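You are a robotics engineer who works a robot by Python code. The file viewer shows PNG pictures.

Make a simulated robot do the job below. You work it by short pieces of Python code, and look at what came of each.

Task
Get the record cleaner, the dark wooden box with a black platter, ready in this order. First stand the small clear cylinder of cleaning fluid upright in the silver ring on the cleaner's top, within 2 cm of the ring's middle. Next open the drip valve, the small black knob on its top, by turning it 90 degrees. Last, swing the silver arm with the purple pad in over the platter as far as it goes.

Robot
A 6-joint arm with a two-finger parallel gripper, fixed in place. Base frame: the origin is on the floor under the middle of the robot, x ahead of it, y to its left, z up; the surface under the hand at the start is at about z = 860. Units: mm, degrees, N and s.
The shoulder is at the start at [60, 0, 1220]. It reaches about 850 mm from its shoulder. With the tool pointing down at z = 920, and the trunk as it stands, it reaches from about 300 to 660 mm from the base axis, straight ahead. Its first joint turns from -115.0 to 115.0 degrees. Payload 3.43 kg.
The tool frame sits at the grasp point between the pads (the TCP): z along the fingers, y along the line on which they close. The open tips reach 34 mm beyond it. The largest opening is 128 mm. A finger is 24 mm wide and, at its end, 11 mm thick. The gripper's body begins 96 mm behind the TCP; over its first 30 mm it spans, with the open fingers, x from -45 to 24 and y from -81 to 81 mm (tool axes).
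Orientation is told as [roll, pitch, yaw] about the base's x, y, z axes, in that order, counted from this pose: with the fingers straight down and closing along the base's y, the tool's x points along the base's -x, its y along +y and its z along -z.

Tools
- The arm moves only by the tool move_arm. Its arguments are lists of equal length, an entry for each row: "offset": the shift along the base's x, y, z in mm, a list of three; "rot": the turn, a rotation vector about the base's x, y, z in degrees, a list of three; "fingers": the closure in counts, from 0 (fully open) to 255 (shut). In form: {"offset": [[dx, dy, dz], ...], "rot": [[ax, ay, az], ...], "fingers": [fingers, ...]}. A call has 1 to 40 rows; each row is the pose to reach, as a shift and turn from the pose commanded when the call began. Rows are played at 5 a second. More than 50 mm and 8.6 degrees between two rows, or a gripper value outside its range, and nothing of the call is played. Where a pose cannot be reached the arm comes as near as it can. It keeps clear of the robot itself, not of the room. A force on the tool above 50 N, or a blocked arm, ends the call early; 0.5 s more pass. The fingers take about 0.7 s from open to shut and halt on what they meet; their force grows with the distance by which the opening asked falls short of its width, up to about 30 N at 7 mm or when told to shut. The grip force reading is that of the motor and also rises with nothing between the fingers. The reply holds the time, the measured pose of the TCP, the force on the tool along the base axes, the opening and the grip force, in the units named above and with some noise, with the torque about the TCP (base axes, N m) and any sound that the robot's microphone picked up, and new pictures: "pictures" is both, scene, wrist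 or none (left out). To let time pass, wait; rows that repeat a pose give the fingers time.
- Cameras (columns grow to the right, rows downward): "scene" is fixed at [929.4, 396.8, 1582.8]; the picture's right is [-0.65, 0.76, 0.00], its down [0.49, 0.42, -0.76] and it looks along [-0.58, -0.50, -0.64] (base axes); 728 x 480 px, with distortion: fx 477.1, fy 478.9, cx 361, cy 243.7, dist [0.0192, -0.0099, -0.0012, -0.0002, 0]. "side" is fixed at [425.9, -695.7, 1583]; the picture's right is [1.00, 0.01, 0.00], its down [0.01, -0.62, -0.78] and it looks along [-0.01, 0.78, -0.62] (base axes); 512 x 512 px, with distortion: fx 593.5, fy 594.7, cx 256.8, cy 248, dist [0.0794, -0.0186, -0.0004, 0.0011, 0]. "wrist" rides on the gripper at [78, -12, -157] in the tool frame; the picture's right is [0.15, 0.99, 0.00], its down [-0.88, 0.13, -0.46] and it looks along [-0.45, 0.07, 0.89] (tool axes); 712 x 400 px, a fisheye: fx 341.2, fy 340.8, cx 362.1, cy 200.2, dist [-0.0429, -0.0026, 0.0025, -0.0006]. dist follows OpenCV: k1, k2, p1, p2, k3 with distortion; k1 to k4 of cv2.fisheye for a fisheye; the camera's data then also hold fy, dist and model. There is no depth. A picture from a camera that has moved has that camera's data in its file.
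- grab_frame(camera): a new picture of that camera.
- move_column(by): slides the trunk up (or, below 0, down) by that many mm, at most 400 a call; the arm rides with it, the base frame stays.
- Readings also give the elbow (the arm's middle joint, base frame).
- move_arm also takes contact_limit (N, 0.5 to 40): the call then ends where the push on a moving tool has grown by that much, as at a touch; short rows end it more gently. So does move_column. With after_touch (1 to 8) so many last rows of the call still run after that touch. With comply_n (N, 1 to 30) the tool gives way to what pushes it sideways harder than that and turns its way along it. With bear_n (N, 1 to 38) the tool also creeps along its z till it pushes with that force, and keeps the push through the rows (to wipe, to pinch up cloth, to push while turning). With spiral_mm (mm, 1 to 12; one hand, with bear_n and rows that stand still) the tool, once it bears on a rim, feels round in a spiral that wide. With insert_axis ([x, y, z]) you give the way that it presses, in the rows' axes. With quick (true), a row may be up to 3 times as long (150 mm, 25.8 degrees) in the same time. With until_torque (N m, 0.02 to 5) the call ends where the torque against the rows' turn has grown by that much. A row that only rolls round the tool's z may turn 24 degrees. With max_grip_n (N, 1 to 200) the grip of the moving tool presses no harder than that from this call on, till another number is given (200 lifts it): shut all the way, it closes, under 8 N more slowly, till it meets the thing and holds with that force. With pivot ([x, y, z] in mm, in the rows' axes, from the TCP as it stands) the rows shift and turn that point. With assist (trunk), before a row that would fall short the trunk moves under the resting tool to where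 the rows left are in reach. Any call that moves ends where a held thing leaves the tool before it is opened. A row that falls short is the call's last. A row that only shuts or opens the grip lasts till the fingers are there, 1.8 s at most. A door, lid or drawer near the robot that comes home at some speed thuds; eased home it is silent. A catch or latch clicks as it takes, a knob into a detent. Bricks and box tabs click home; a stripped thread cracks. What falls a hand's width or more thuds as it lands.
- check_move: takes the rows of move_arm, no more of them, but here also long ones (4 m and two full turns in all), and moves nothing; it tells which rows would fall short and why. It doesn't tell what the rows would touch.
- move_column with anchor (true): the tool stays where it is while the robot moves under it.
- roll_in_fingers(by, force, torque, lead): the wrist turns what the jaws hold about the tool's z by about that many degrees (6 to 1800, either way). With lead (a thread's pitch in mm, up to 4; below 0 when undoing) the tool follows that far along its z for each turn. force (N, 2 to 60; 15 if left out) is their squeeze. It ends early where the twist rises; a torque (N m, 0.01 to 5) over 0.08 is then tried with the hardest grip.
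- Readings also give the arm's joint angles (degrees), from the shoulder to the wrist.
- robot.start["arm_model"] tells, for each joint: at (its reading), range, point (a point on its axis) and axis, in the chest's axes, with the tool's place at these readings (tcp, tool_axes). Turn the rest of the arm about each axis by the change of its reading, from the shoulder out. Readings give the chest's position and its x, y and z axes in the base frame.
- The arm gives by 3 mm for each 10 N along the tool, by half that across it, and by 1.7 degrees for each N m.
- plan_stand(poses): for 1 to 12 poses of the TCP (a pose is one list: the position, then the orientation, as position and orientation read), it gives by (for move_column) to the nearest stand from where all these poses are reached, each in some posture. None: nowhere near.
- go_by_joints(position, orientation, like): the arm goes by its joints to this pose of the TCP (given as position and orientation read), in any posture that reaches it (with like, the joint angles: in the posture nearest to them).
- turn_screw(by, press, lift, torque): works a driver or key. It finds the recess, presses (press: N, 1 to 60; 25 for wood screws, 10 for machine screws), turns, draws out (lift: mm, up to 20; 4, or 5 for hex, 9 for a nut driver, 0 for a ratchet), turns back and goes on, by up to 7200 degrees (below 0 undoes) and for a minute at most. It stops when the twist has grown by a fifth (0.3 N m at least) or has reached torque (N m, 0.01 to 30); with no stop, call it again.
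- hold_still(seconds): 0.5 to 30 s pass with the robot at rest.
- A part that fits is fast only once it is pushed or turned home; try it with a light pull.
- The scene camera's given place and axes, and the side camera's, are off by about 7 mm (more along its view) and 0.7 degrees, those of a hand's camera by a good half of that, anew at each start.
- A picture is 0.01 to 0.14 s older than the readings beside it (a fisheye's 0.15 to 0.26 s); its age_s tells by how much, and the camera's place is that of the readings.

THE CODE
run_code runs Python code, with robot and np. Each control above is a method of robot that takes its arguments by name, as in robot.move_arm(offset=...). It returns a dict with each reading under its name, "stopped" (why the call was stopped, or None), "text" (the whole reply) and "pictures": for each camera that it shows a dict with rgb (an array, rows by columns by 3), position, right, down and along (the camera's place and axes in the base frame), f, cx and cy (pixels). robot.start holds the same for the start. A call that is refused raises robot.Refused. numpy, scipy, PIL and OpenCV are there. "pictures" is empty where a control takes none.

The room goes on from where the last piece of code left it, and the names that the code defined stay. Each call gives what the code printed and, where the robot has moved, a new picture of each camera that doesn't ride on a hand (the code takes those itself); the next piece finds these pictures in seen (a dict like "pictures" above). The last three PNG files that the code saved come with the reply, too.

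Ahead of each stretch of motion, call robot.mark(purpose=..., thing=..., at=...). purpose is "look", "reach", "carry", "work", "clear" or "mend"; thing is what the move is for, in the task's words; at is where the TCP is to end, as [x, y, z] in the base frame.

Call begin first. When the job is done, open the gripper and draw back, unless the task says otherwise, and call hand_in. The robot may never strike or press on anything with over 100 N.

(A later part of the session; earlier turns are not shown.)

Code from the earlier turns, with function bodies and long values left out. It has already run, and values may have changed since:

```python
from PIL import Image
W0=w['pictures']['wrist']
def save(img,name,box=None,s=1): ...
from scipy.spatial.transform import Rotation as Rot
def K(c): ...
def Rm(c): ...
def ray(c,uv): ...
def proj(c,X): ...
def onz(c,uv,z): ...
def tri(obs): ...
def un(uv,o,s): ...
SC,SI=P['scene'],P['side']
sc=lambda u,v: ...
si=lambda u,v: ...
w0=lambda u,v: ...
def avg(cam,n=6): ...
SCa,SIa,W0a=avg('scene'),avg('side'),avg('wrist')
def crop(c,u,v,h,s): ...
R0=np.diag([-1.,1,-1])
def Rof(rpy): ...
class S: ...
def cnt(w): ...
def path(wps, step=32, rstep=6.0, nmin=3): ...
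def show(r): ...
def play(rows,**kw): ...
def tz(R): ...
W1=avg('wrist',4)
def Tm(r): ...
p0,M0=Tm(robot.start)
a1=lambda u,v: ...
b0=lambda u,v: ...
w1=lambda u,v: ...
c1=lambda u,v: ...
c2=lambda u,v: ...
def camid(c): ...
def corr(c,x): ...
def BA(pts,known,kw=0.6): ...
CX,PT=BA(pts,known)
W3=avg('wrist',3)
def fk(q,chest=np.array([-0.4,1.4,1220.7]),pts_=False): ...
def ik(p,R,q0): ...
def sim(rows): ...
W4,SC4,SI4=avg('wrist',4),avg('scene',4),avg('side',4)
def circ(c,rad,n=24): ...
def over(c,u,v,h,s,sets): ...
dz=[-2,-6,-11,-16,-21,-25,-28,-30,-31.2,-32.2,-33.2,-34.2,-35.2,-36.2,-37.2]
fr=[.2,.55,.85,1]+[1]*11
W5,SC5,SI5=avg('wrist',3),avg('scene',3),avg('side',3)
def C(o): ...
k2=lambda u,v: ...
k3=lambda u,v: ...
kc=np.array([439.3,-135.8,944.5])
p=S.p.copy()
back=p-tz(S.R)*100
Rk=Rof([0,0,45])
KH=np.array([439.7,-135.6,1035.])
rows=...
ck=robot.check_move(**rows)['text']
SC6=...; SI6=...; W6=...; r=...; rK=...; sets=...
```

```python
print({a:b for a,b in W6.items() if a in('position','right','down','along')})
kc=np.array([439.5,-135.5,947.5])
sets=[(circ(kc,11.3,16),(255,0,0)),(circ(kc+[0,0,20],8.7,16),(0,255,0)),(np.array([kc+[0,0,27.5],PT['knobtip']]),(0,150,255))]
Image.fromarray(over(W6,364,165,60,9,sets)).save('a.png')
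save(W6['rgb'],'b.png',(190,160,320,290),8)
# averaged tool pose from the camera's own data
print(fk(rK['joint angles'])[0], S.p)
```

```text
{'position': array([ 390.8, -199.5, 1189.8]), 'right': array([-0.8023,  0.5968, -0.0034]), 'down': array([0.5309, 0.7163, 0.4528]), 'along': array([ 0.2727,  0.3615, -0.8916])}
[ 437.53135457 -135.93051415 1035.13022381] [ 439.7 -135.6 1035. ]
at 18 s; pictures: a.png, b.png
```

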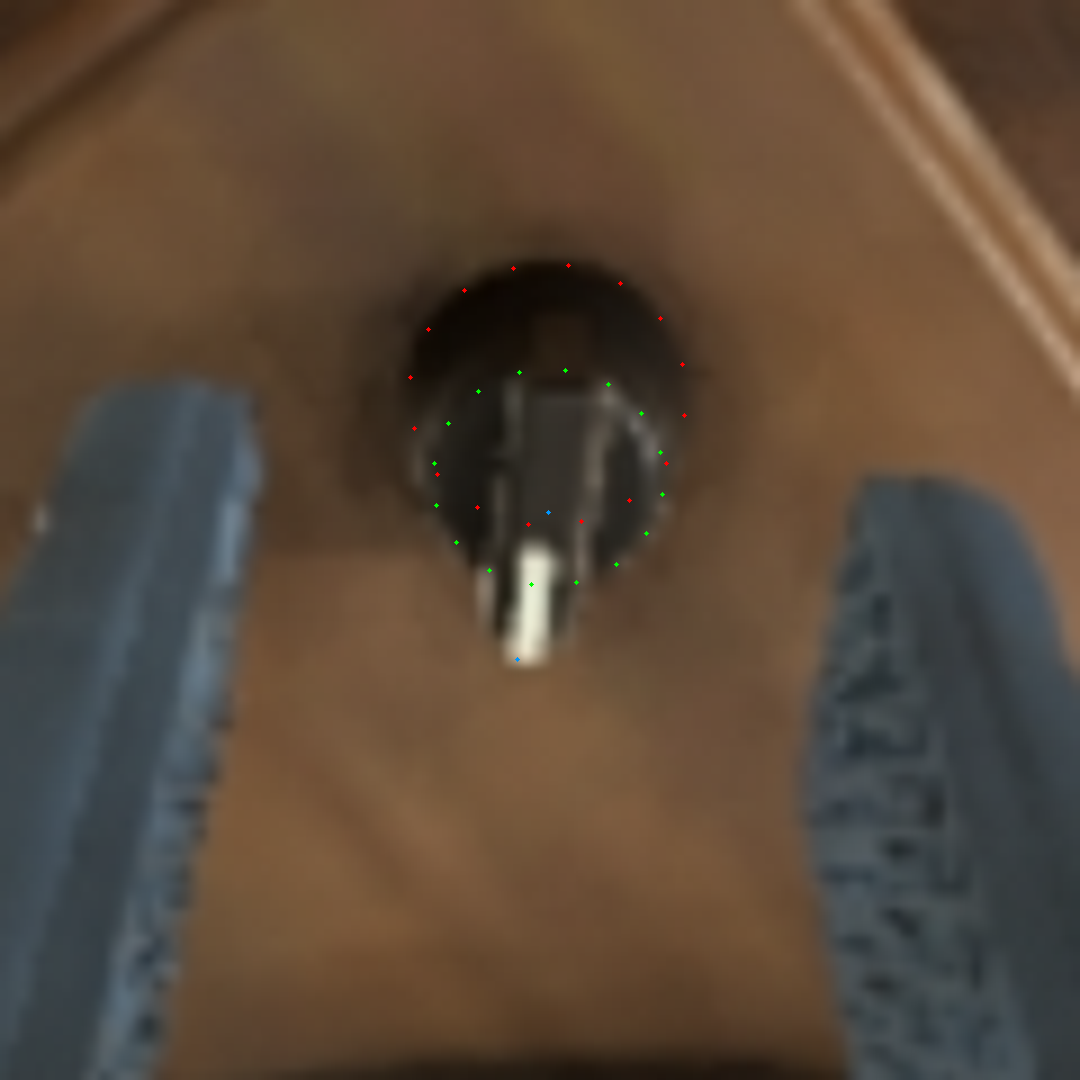

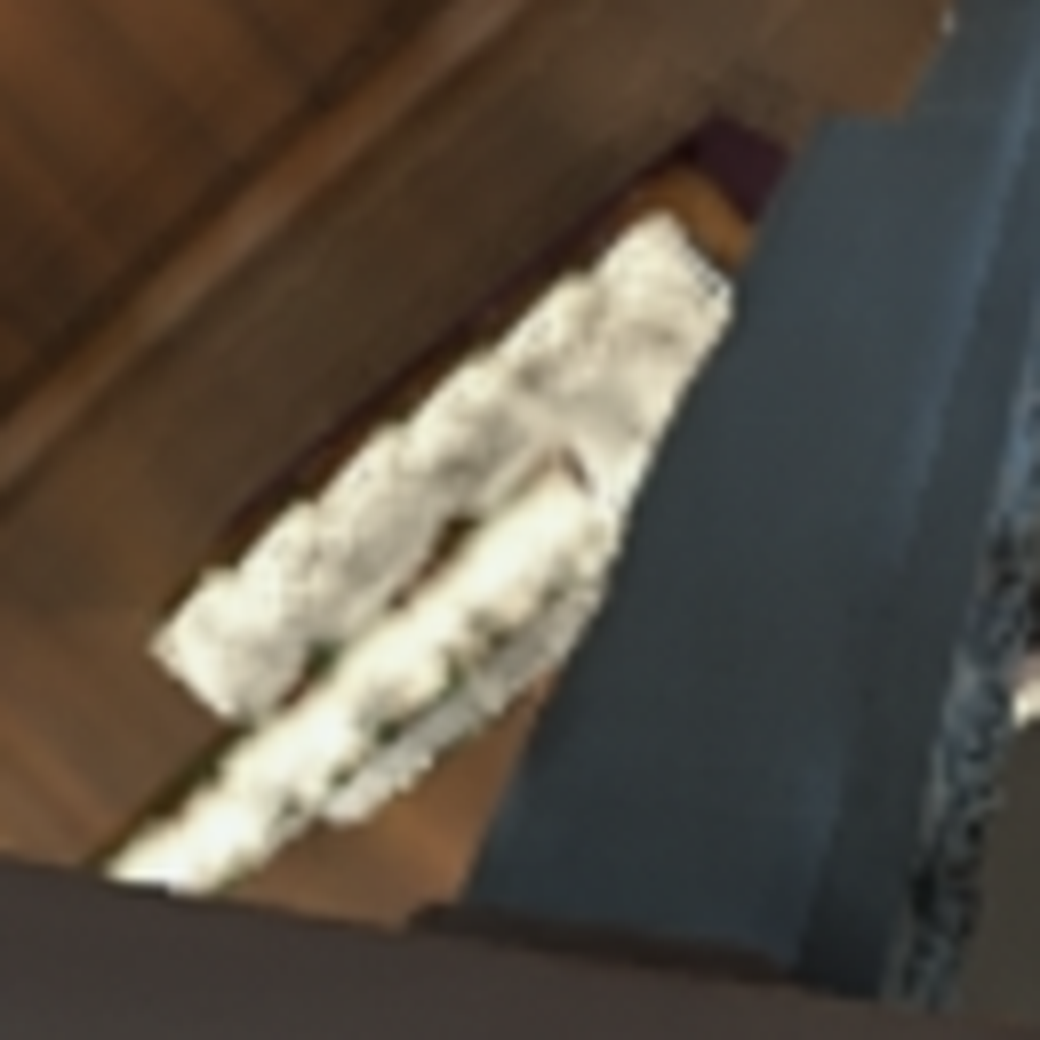

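```python
Mc=Rm(W0)@M0      # camera axes in the tool frame
def toolpose(W):
    M=Rm(W).T@Mc; return W['position']-M@np.array([78,-12,-157.]),M
p6,M6=toolpose(W6); print(p6,Rot.from_matrix(M6@R0).as_euler('xyz',degrees=True))
pts_t=np.array([[x,y,z] for y in(-19,19) for x,z in((12,34),(0,34),(-12,34),(12,20),(12,0),(12,-20))]+[[0,0,z] for z in (34,60,67,87)])
Image.fromarray(over(W6,364,185,70,8,[(p6+pts_t@M6.T,(255,0,0))])).save('a.png')
for nm,W in (('W3',W3),('W4',W4),('W5',W5)):
    pp,MM=toolpose(W); o,d=ray(corr(W,CX),un((537,985),(253,50),5)); o=MM.T@(o-pp); d=MM.T@d
    t=np.linspace(120,190,8); print(nm,[(o+d*k).round(1).tolist() for k in t[3:6]])
```

```text
[ 437.66757215 -136.33976802 1032.66561237] [-0.21665985  0.0662855  45.08425299]
W3 [[-9.2, -1.8, -29.9], [-14.9, -1.1, -21.7], [-20.5, -0.4, -13.5]]
W4 [[-9.2, -1.8, -29.9], [-14.9, -1.1, -21.7], [-20.5, -0.4, -13.5]]
W5 [[-9.2, -1.8, -29.9], [-14.9, -1.1, -21.7], [-20.5, -0.4, -13.5]]
at 18 s; pictures: a.png
```

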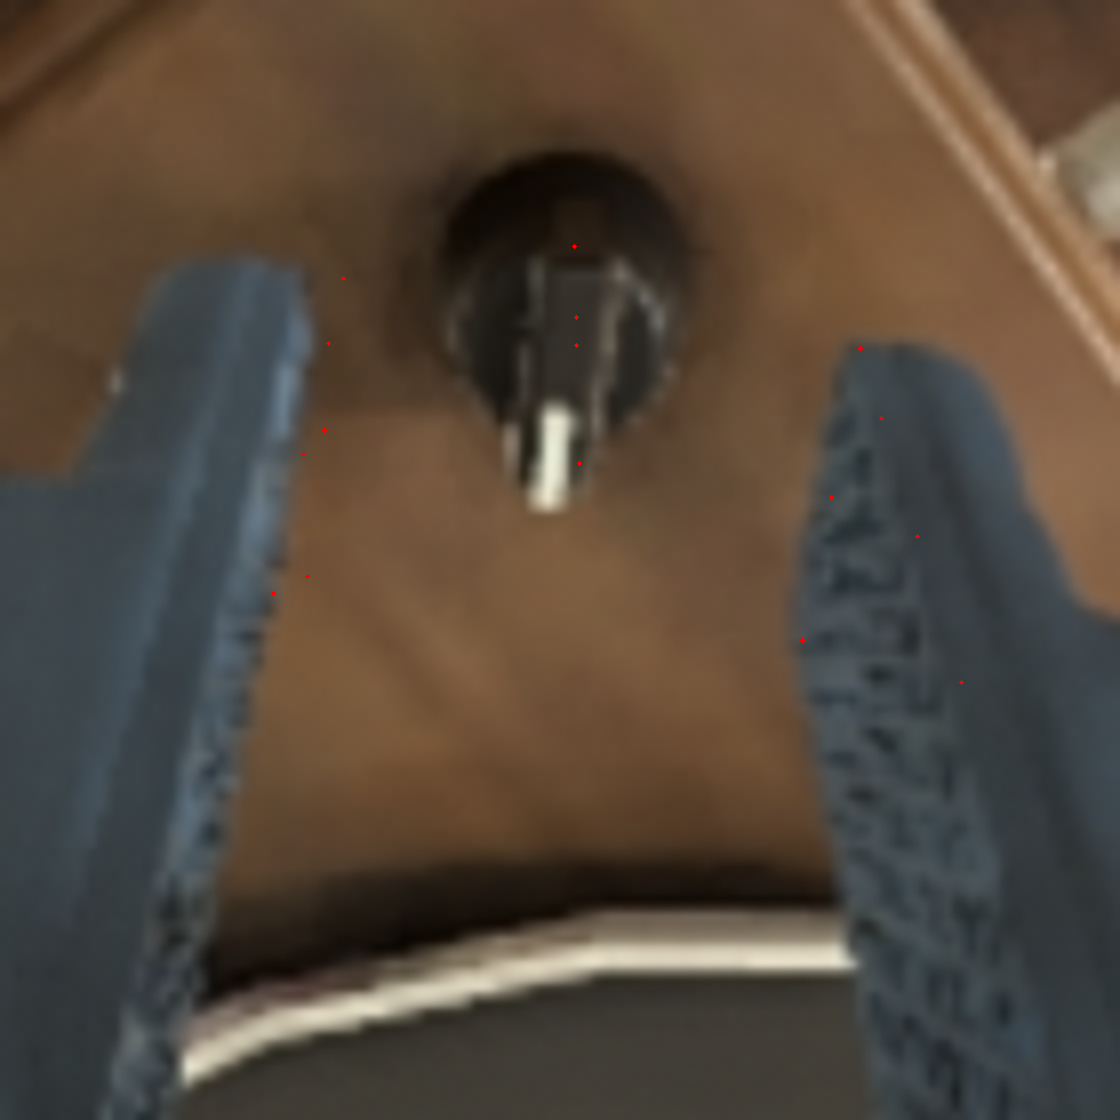

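```python
KG=S.p+np.array([0.6,1.0,-45.5])
robot.mark(purpose='reach',thing='drip valve knob',at=KG.tolist())
r=play(path([(KG,Rk,cnt(34))],step=14))
if not r['stopped'] and np.linalg.norm(r['force'])<3:
    r=play(dict(offset=[[0,0,0]],rot=[[0,0,0]],fingers=[255]),max_grip_n=22)
W7=avg('wrist',3); Image.fromarray(crop(W7,364,185,70,6)).save('a.png')
```

```text
{'stopped': None, 'time': 19.8, 'position': [441.4, -134.8, 989.0], 'orientation': [-0.2, 0.2, 44.9], 'force': [0.2, -0.2, -0.8], 'ft_torque': [-0.01, 0.01, -0.04], 'grip_width': 34.6, 'grasp_force': 0.0, 'joint angles': [19.4, 31.8, 0.0, 109.5, -0.5, 38.6, -63.9], 'chest position': [-0.4, 1.4, 1220.7]}
["joints allow a turn about the tool's z of: [230.0, -110.0]"]
{'stopped': None, 'time': 21.0, 'position': [441.4, -134.7, 989.0], 'orientation': [-0.2, 0.2, 44.9], 'force': [-0.2, -0.3, -0.2], 'ft_torque': [0.01, 0.0, 0.0], 'grip_width': 23.9, 'grasp_force': 18.0, 'joint angles': [19.4, 31.8, 0.0, 109.5, -0.5, 38.6, -63.9], 'chest position': [-0.4, 1.4, 1220.7]}
['mean force: [-0.19, -0.18, -0.03]', "joints allow a turn about the tool's z of: [230.0, -110.0]"]
at 21 s; pictures: scene, side, a.png
```

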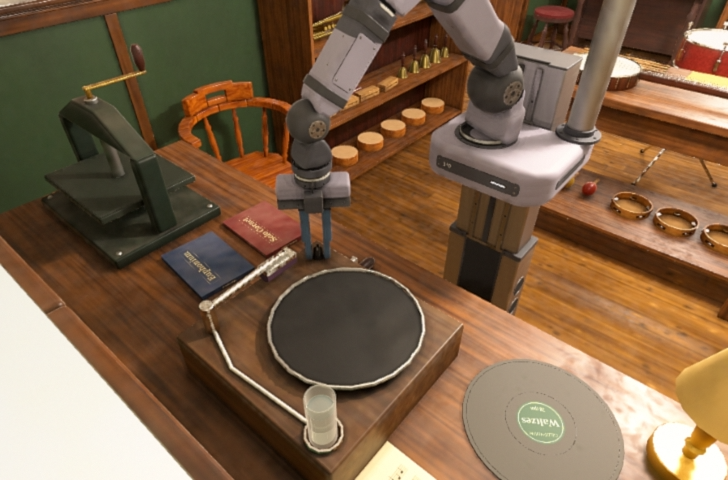

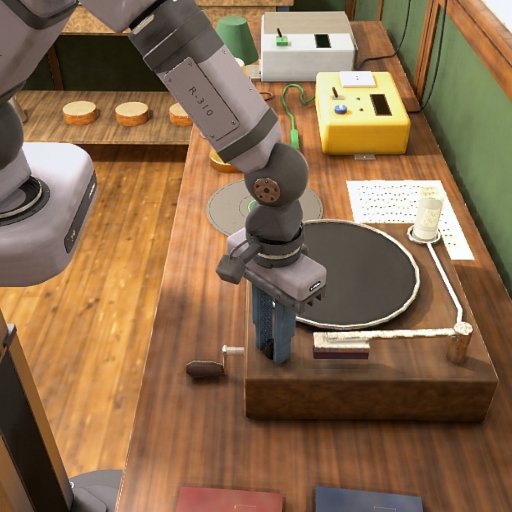

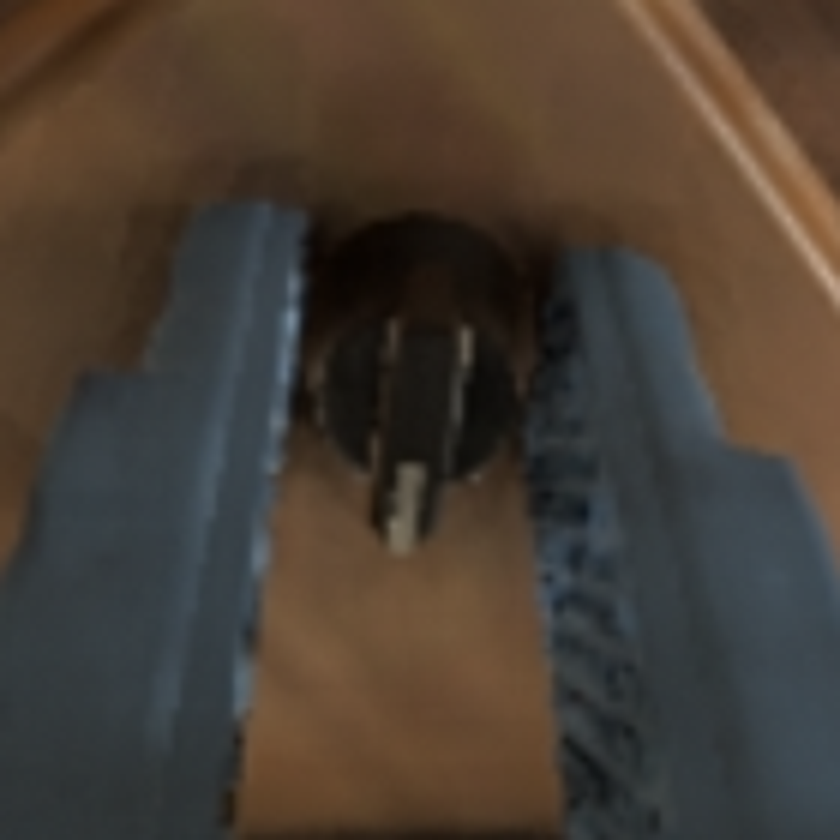

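```python
angs=[1.5,4,7.5,12,18,25,33,41,49,57,65,72,78,83,87,89.5,91]
robot.mark(purpose='work',thing='drip valve knob',at=S.p.tolist())
r=play(dict(offset=[[0,0,0]]*len(angs),rot=[[0,0,-a] for a in angs],fingers=[255]*len(angs)),until_torque=0.16)
W8=avg('wrist',3); save(W8['rgb'],'w8.png',s=1.5); Image.fromarray(np.hstack([crop(W7,364,185,70,5),crop(W8,364,185,70,5)])).save('a.png')
```

```text
{'stopped': 'stopped in row 17: the torque grew by the amount asked; the commanded pose is now the measured one', 'time': 25.2, 'position': [441.3, -134.7, 989.0], 'orientation': [-0.2, 0.2, -45.6], 'force': [1.1, -0.4, 0.6], 'ft_torque': [0.01, -0.01, 0.01], 'grip_width': 23.9, 'grasp_force': 18.0, 'joint angles': [19.5, 31.9, 0.0, 109.3, -0.1, 39.0, 26.2], 'chest position': [-0.3, 1.3, 1220.7]}
["joints allow a turn about the tool's z of: [140.0, -200.0]", 'heard: click', 'stopped in row 17: the torque grew by the amount asked; the commanded pose is now the measured one']
at 25 s; pictures: scene, side, w8.png, a.png
```

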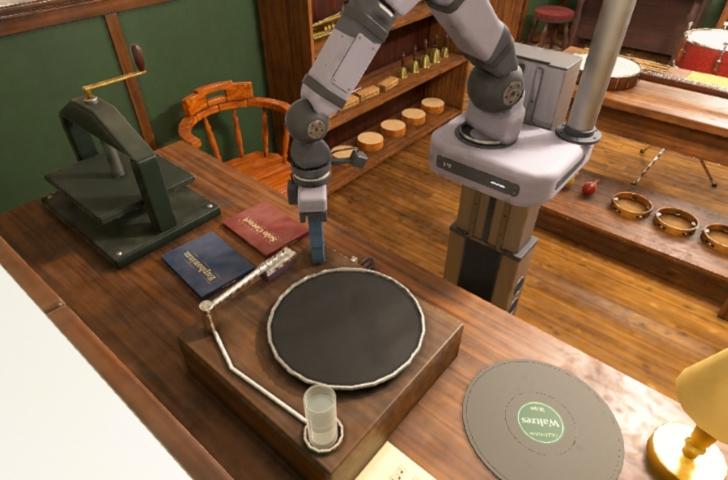

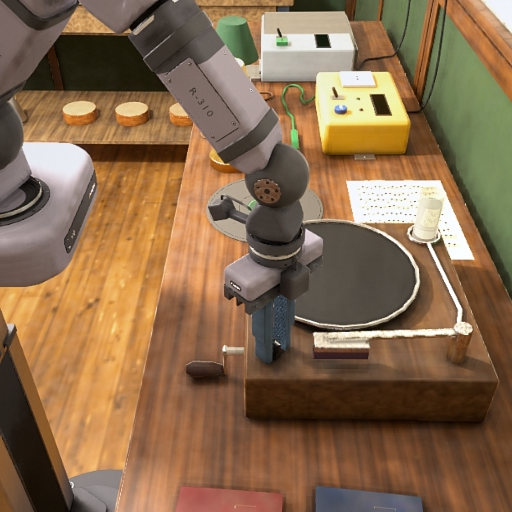

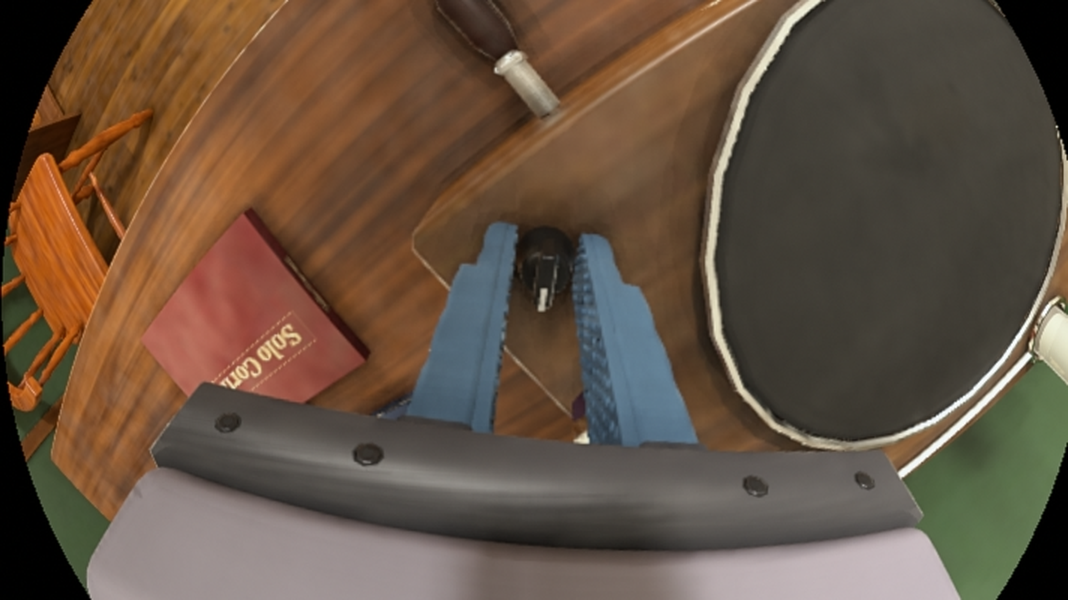

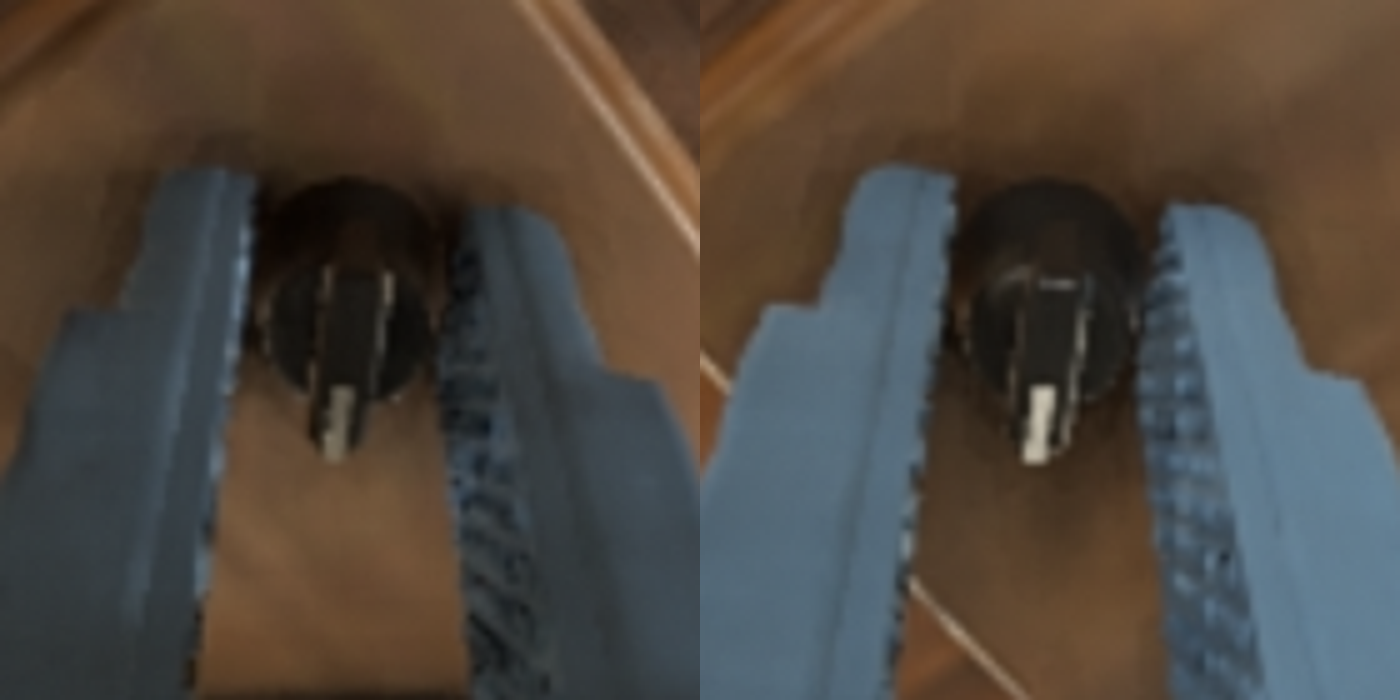

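```python
b6=lambda u,v:(W6,un((u,v),(190,160),8))
for k,o in {'top--':[b6(663,210),si(577,592)],'top+-':[b6(152,650),si(797,592)],'top++':[b6(335,822),sc(428,303)],'bot--':[b6(715,115),si(577,635)],
 'top-+':[sc(543,213),si(573,531),w0(872,435)],'bot-+':[sc(545,250),w0(864,420)],'rodtip':[b6(570,490),si(630,545),sc(503,207)],'postbase':[si(1146,628),sc(205,510)]}.items():
    X,e=tri([C(q) for q in o]);print(k,X.round(1),e)
sets=[(circ(PT['pivot'],11.5,12),(255,0,0)),(circ([688.7,-141.2,946],13,12),(0,255,0)),(circ([541,30,962],134,48),(0,120,255))]
Image.fromarray(np.hstack([over(SC6,208,315,30,10,sets),over(SI6,460,343,30,10,sets)])).save('a.png')
Image.fromarray(np.hstack([over(SCa,345,328,95,4,sets),over(SIa,335,272,95,4,sets)])).save('b.png')
```

```text
top-- [ 493.5 -162.7  990. ] [0.2, 0.2]
top+- [ 565.6 -161.6  990.5] [0.6, 0.6]
top++ [ 567.3 -136.2  988.6] [0.0, 0.0]
bot-- [ 494.5 -162.5  968.4] [0.0, 0.0]
top-+ [ 493.8 -137.4  992.5] [0.5, 0.6, 0.8]
bot-+ [ 495.3 -137.9  969.8] [0.3, 0.3]
rodtip [ 510.5 -150.2 1000.1] [1.9, 0.9, 2.5]
postbase [ 690.6 -143.3  953.4] [0.8, 0.8]
at 25 s; pictures: a.png, b.png
```

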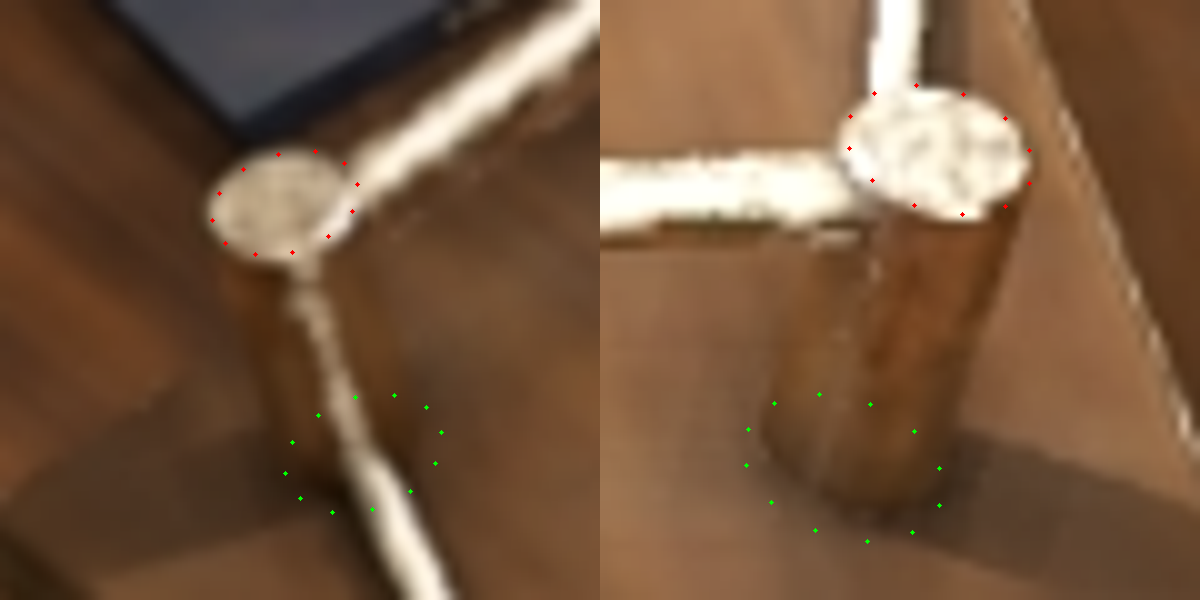

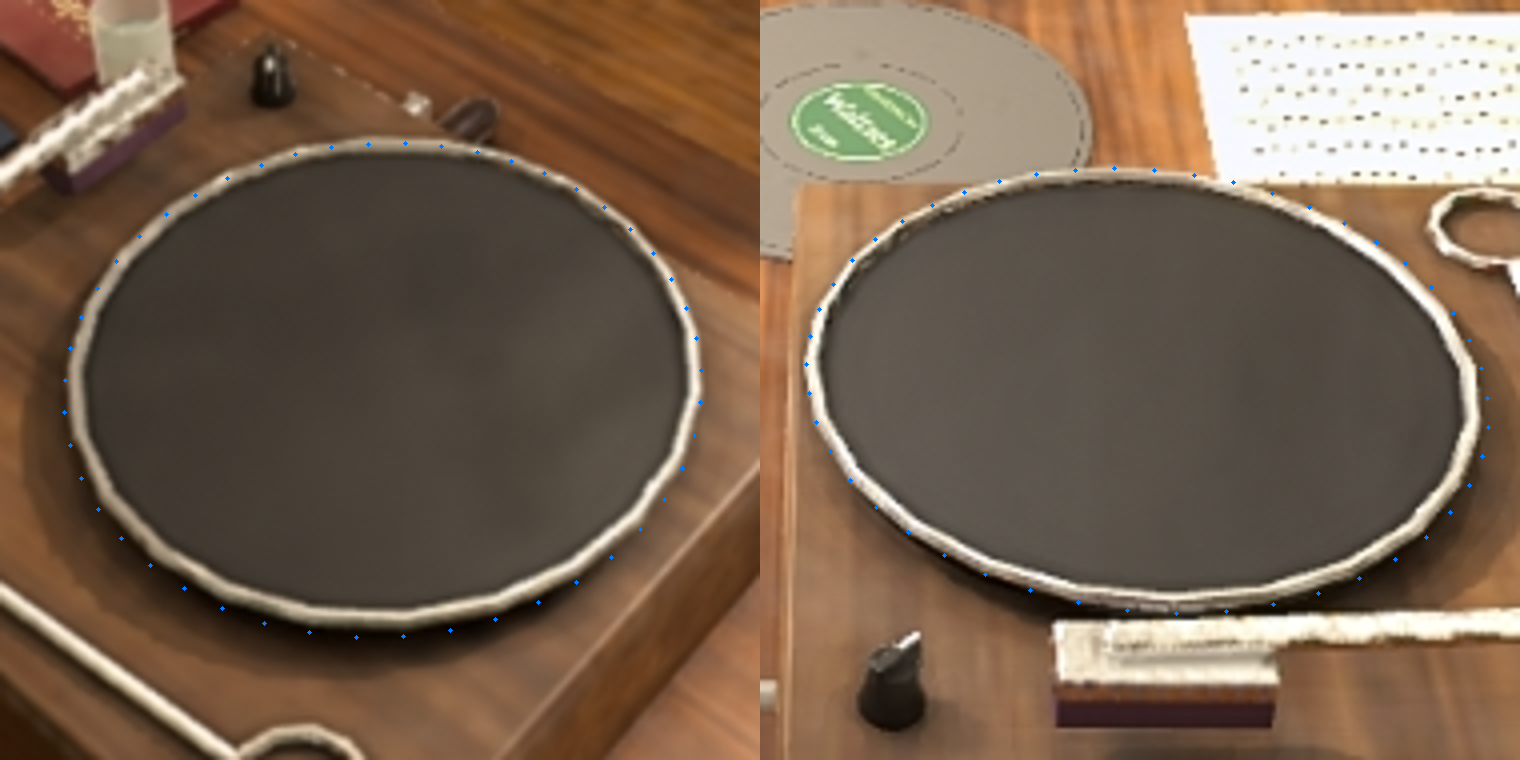

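```python
robot.mark(purpose='clear',thing='drip valve knob',at=[442,-135,1014])
r=play(dict(offset=[[0,0,0]],rot=[[0,0,0]],fingers=[cnt(48)]))
AG=np.array([518,-149,1010.5]); Ra=Rof([0,0,0.5])
rows=path([([442,-135,1013],Rof([0,0,-37]),cnt(48)),([461,-144,1031],Rof([0,0,-13]),cnt(48)),([494,-149,1026],Rof([0,0,0]),cnt(48)),(AG,Ra,cnt(48))],step=20,rstep=7)
sim(rows); ck=robot.check_move(**rows)['text']; print(ck)
if 'every row' in ck and r['grip_width']>44:
    robot.mark(purpose='reach',thing='silver arm with the purple pad',at=AG.tolist())
    r=play(rows); rA=r
    W9=avg('wrist',3); save(W9['rgb'],'w9.png',s=2)
```

```text
{'stopped': None, 'time': 25.7, 'position': [441.1, -134.6, 988.9], 'orientation': [-0.2, 0.2, -45.6], 'force': [-0.3, 0.3, -0.2], 'ft_torque': [0.01, -0.01, -0.01], 'grip_width': 48.1, 'grasp_force': 0.2, 'joint angles': [19.5, 31.9, 0.0, 109.3, -0.1, 39.0, 26.2], 'chest position': [-0.4, 1.4, 1220.7]}
['mean force: [0.28, -0.07, 0.03]', "joints allow a turn about the tool's z of: [140.0, -200.0]"]
[ 441. -135.  993.] [ -0.   0. -45.] 159 [ 20.  32. 109.  -0.  40.  25.] 0.0
[ 442. -135. 1006.] [ -0.   0. -40.] 159 [ 20.  30. 108.  -0.  42.  21.] 0.0
[ 443. -135. 1017.] [ -0.  -0. -34.] 159 [ 20.  29. 108.   0.  43.  14.] 0.0
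[ 446. -137. 1024.] [ -0.  -0. -28.] 159 [ 20.  28. 107.   0.  45.   8.] 0.0
[ 452. -140. 1029.] [ -0.  -0. -21.] 159 [ 20.  29. 105.   0.  46.   1.] 0.0
[ 459. -143. 1031.] [  0.  -0. -14.] 159 [ 20.  30. 103.   0.  47.  -5.] 0.0
[ 472. -146. 1030.] [-0. -0. -7.] 159 [ 20.  32.  99.   0.  49. -13.] 0.0
[ 491. -149. 1027.] [ 0.  0. -0.] 159 [ 19.  35.  94.   0.  51. -19.] 0.0
[ 506. -149. 1020.] [ 0. -0.  0.] 159 [ 19.  38.  90.   0.  52. -19.] 0.0
[ 516. -149. 1013.] [ 0. -0.  0.] 159 [ 18.  41.  87.   0.  52. -19.] 0.0
[ 518. -149. 1010.] [ 0. -0.  1.] 159 [ 18.  41.  87.   0.  52. -19.] 0.0
every row is in reach
{'stopped': None, 'time': 28.2, 'position': [517.3, -148.2, 1008.2], 'orientation': [0.0, 0.2, 0.5], 'force': [-1.0, -0.1, 0.3], 'ft_torque': [-0.01, 0.01, 0.0], 'grip_width': 48.1, 'grasp_force': 0.0, 'joint angles': [18.0, 41.1, 0.0, 87.3, 0.1, 51.7, -18.5], 'chest position': [-0.3, 1.3, 1220.7]}
["joints allow a turn about the tool's z of: [190.0, -150.0]"]
at 28 s; pictures: scene, side, w9.png
```

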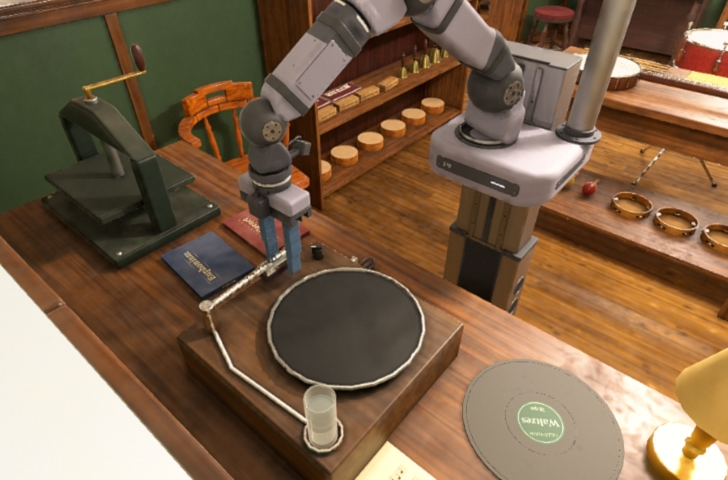

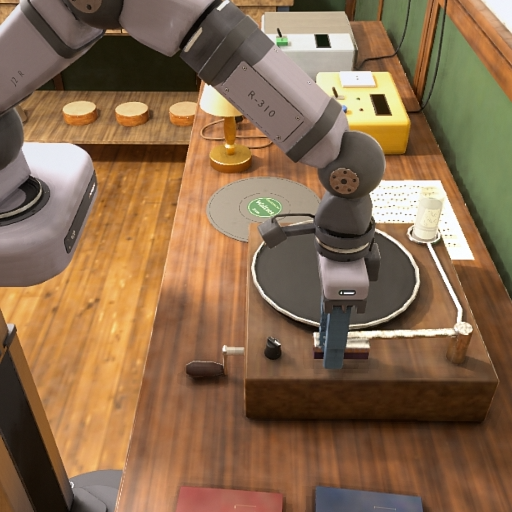

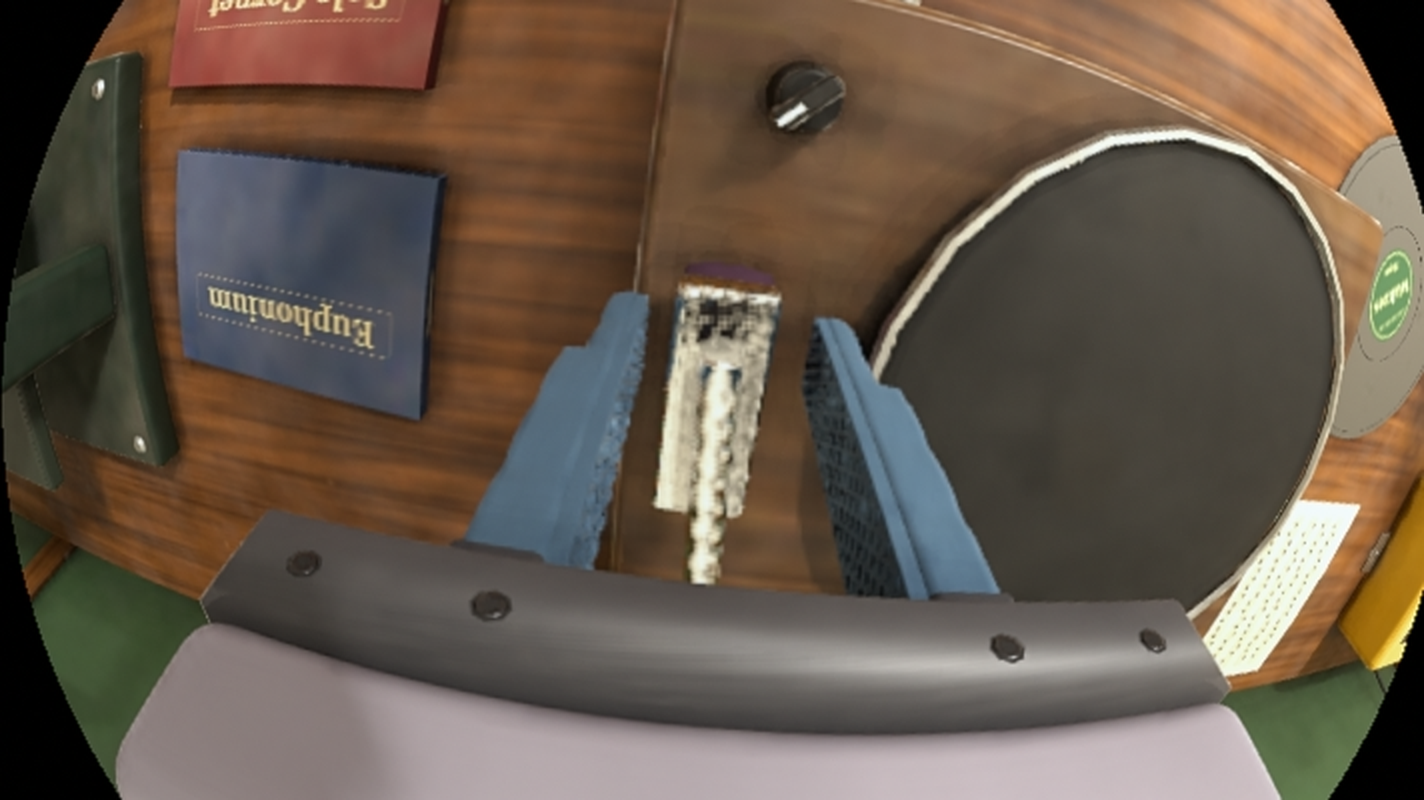

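```python
S.p=np.array([517.4,-148.4,1008.8])
r=play(dict(offset=[[0,0,0]],rot=[[0,0,0]],fingers=[255]),max_grip_n=8)
PV=np.array([690,-140.7,0.])
def arc(angs):
    d=S.p-PV; d[2]=0
    return dict(offset=[(Rot.from_euler('z',-a,degrees=True).apply(d)-d).round(2).tolist() for a in angs],rot=[[0,0,-float(a)] for a in angs],fingers=[255]*len(angs))
angs=[1,3,8,14,20,26,31]+list(31+0.95*np.arange(1,34))
rows=arc(angs); ck=robot.check_move(**rows)['text']; print(ck, S.p+rows['offset'][-1])
if 'every row' in ck and 18<r['grip_width']<32:
    robot.mark(purpose='work',thing='silver arm with the purple pad',at=(S.p+arc([50])['offset'][0]).tolist())
    r=play(rows,contact_limit=6); rS=r
    W10=avg('wrist',3); save(W10['rgb'],'w10.png',s=2)
```

```text
{'stopped': None, 'time': 30.0, 'position': [518.5, -149.5, 1009.7], 'orientation': [0.0, 0.0, 0.3], 'force': [0.2, -0.4, 0.1], 'ft_torque': [-0.02, 0.03, -0.11], 'grip_width': 27.9, 'grasp_force': 8.6, 'joint angles': [18.0, 41.1, 0.0, 87.2, 0.0, 51.7, -18.4], 'chest position': [-0.4, 1.3, 1220.7]}
['mean force: [-0.09, 0.07, 0.2]', "joints allow a turn about the tool's z of: [190.0, -150.0]"]
every row is in reach [ 603.08    8.62 1008.8 ]
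{'stopped': "stopped in row 17: the force on the tool changed by as much as was asked; the commanded pose now lies on the row's line, as far along as the tool got", 'time': 36.3, 'position': [546.8, -41.3, 1009.5], 'orientation': [-0.3, 0.2, -38.2], 'force': [-1.6, -2.0, 0.3], 'ft_torque': [0.0, -0.03, 0.15], 'grip_width': 27.5, 'grasp_force': 7.6, 'joint angles': [4.8, 42.8, 0.0, 84.0, -0.1, 53.5, 33.4], 'chest position': [-0.8, 0.9, 1220.7]}
["joints allow a turn about the tool's z of: [130.0, -200.0]", 'heard: click', "stopped in row 17: the force on the tool changed by as much as was asked; the commanded pose now lies on the row's line, as far along as the tool got"]
at 36 s; pictures: scene, side, w10.png
```

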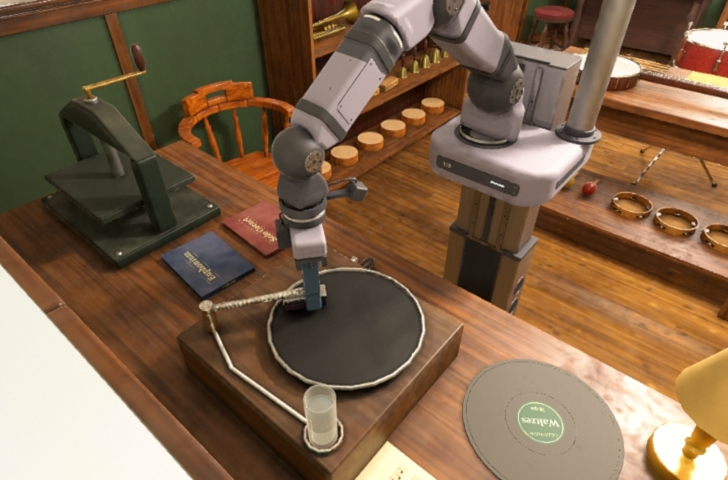

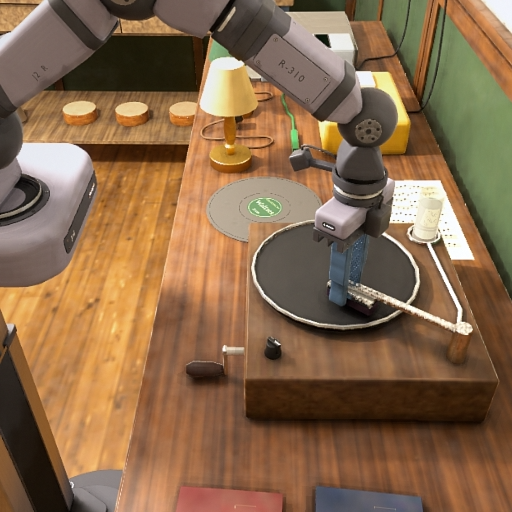

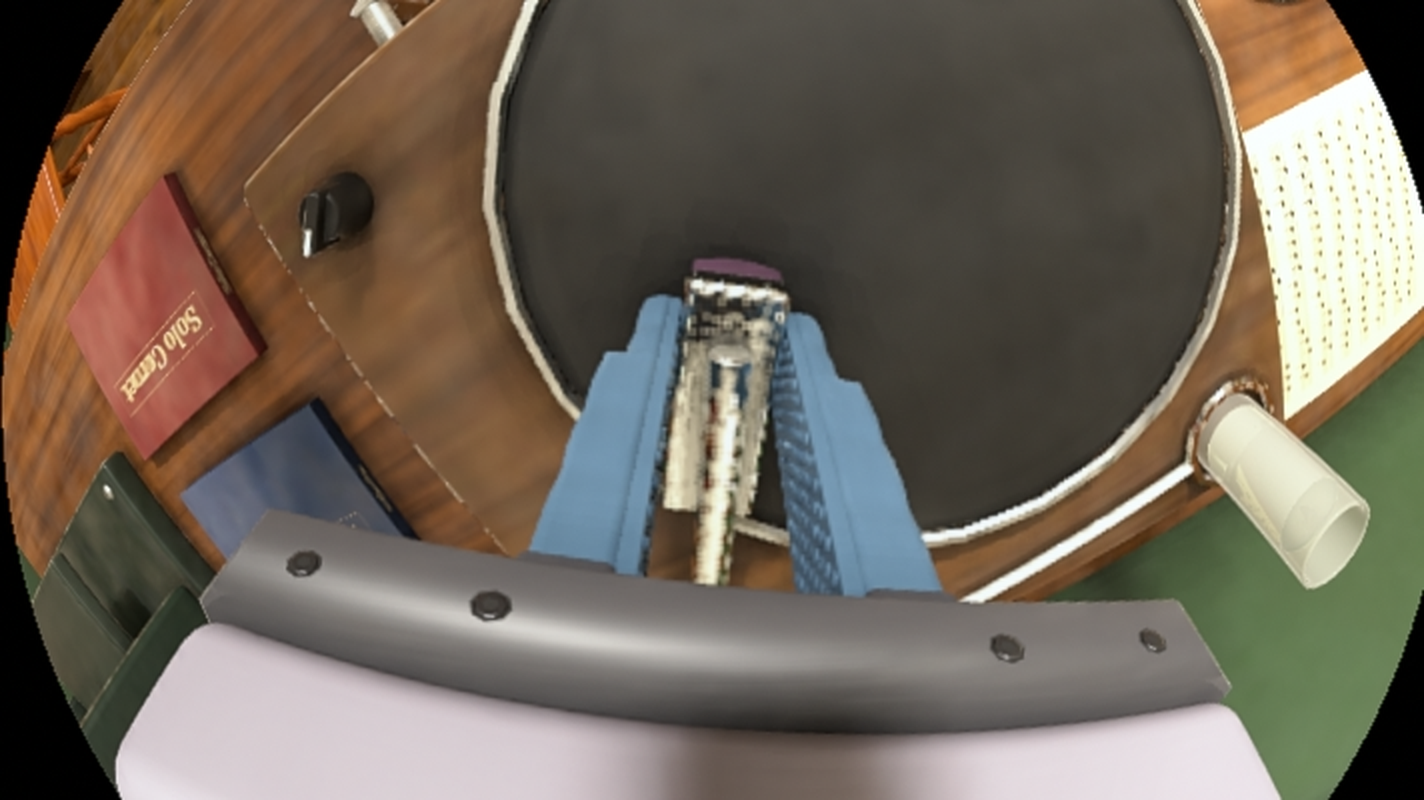

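```python
robot.mark(purpose='work',thing='silver arm with the purple pad',at=S.p.tolist())
p_before=S.p.copy()
r=play(arc(list(0.35*np.arange(1,11))),contact_limit=9)
print(np.array(r['position'])-p_before)
W11=avg('wrist',3)
Image.fromarray(np.hstack([crop(W10,364,205,90,4),crop(W11,364,205,90,4)])).save('a.png')
```

```text
{'stopped': "stopped in row 7: the force on the tool changed by as much as was asked; the commanded pose now lies on the row's line, as far along as the tool got", 'time': 38.2, 'position': [547.1, -41.6, 1009.6], 'orientation': [-0.2, 0.1, -40.2], 'force': [-1.8, -4.1, 0.6], 'ft_torque': [0.03, 0.08, 0.29], 'grip_width': 28.5, 'grasp_force': 8.8, 'joint angles': [4.8, 42.7, 0.0, 84.2, -0.1, 53.2, 35.5], 'chest position': [-0.8, 0.9, 1220.7]}
["joints allow a turn about the tool's z of: [130.0, -210.0]", "stopped in row 7: the force on the tool changed by as much as was asked; the commanded pose now lies on the row's line, as far along as the tool got"]
[ 0.3 -0.3  0.1]
at 38 s; pictures: scene, side, a.png
```

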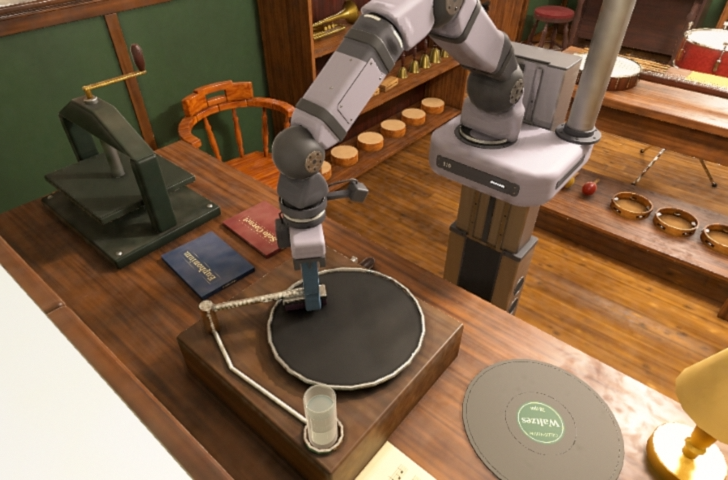

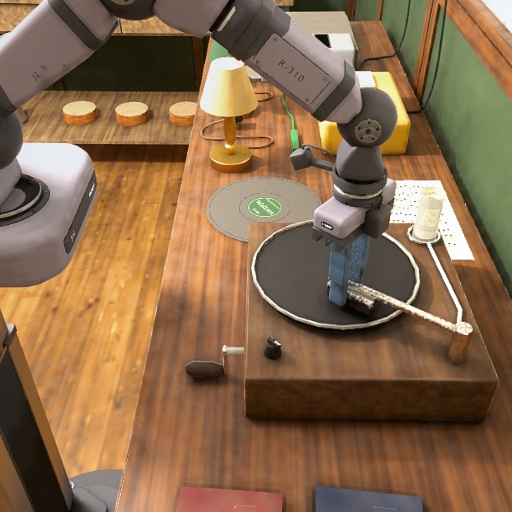

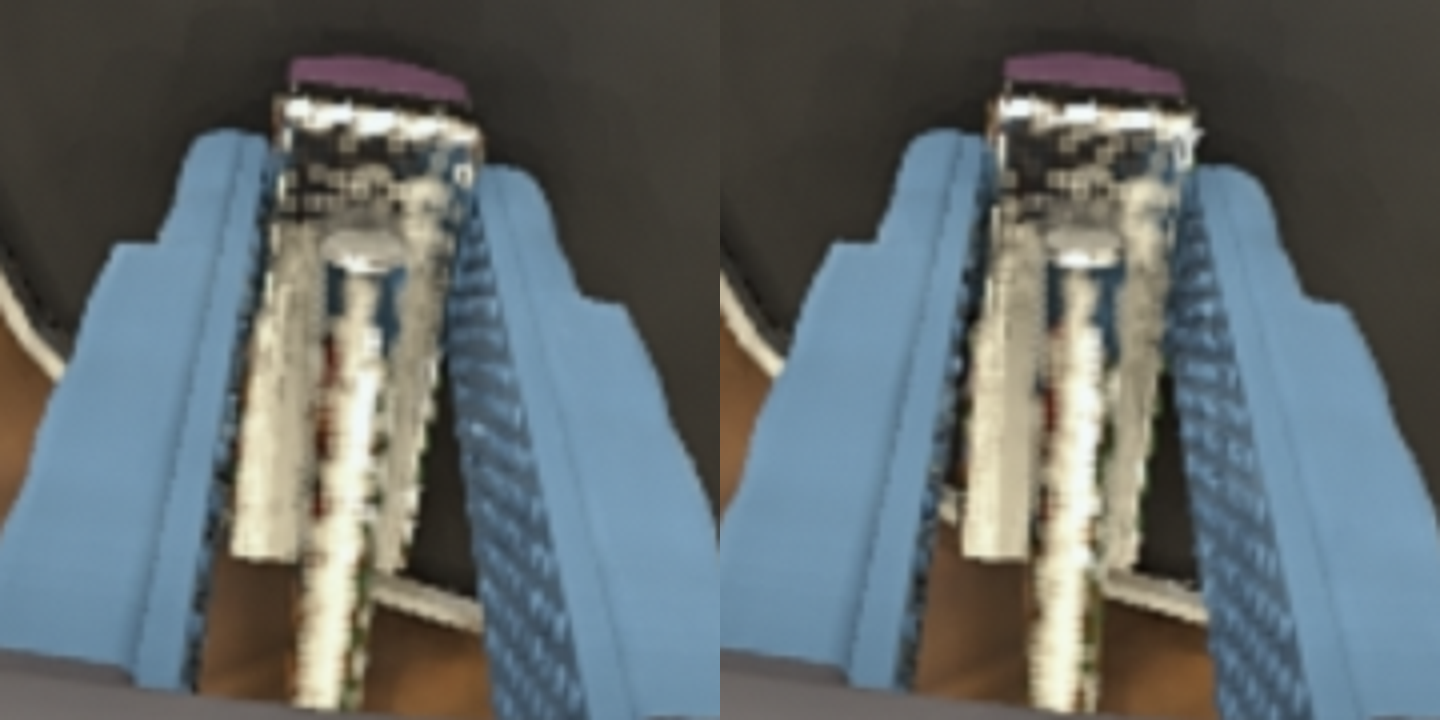

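```python
E=np.array([480,-45,1150.])
robot.mark(purpose='clear',thing='silver arm with the purple pad',at=E.tolist())
r=play(dict(offset=[[0,0,0]],rot=[[0,0,0]],fingers=[cnt(56)]),max_grip_n=200)
p=S.p.copy()
rows=path([(p+[0,0,50],S.R,cnt(70)),(E,S.R,0)],step=32)
if r['grip_width']>48: r=play(rows)
SCe,SIe,We=avg('scene',4),avg('side',4),avg('wrist',3)
save(SCe['rgb'],'sce.png',(160,200,480,480),4); save(SIe['rgb'],'sie.png',(170,170,512,512),3.5); save(We['rgb'],'we.png',s=2)
```

```text
{'stopped': None, 'time': 38.8, 'position': [548.7, -40.8, 1009.9], 'orientation': [-0.1, 0.0, -41.1], 'force': [0.3, 0.3, 0.2], 'ft_torque': [0.01, 0.04, 0.01], 'grip_width': 56.3, 'grasp_force': 0.0, 'joint angles': [4.7, 42.7, 0.0, 84.1, -0.1, 53.2, 36.6], 'chest position': [-0.5, 1.2, 1220.7]}
['mean force: [-0.4, -0.18, 0.12]', "joints allow a turn about the tool's z of: [130.0, -210.0]"]
{'stopped': None, 'time': 40.6, 'position': [480.0, -43.0, 1152.0], 'orientation': [0.0, -0.1, -41.1], 'force': [-1.1, 0.2, -0.9], 'ft_torque': [0.02, 0.01, 0.04], 'grip_width': 127.7, 'grasp_force': 0.1, 'joint angles': [5.8, 19.1, 0.0, 94.1, -0.1, 66.7, 35.4], 'chest position': [-0.4, 1.3, 1220.7]}
["joints allow a turn about the tool's z of: [130.0, -200.0]"]
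at 41 s; pictures: scene, side, sce.png, sie.png, we.png
```

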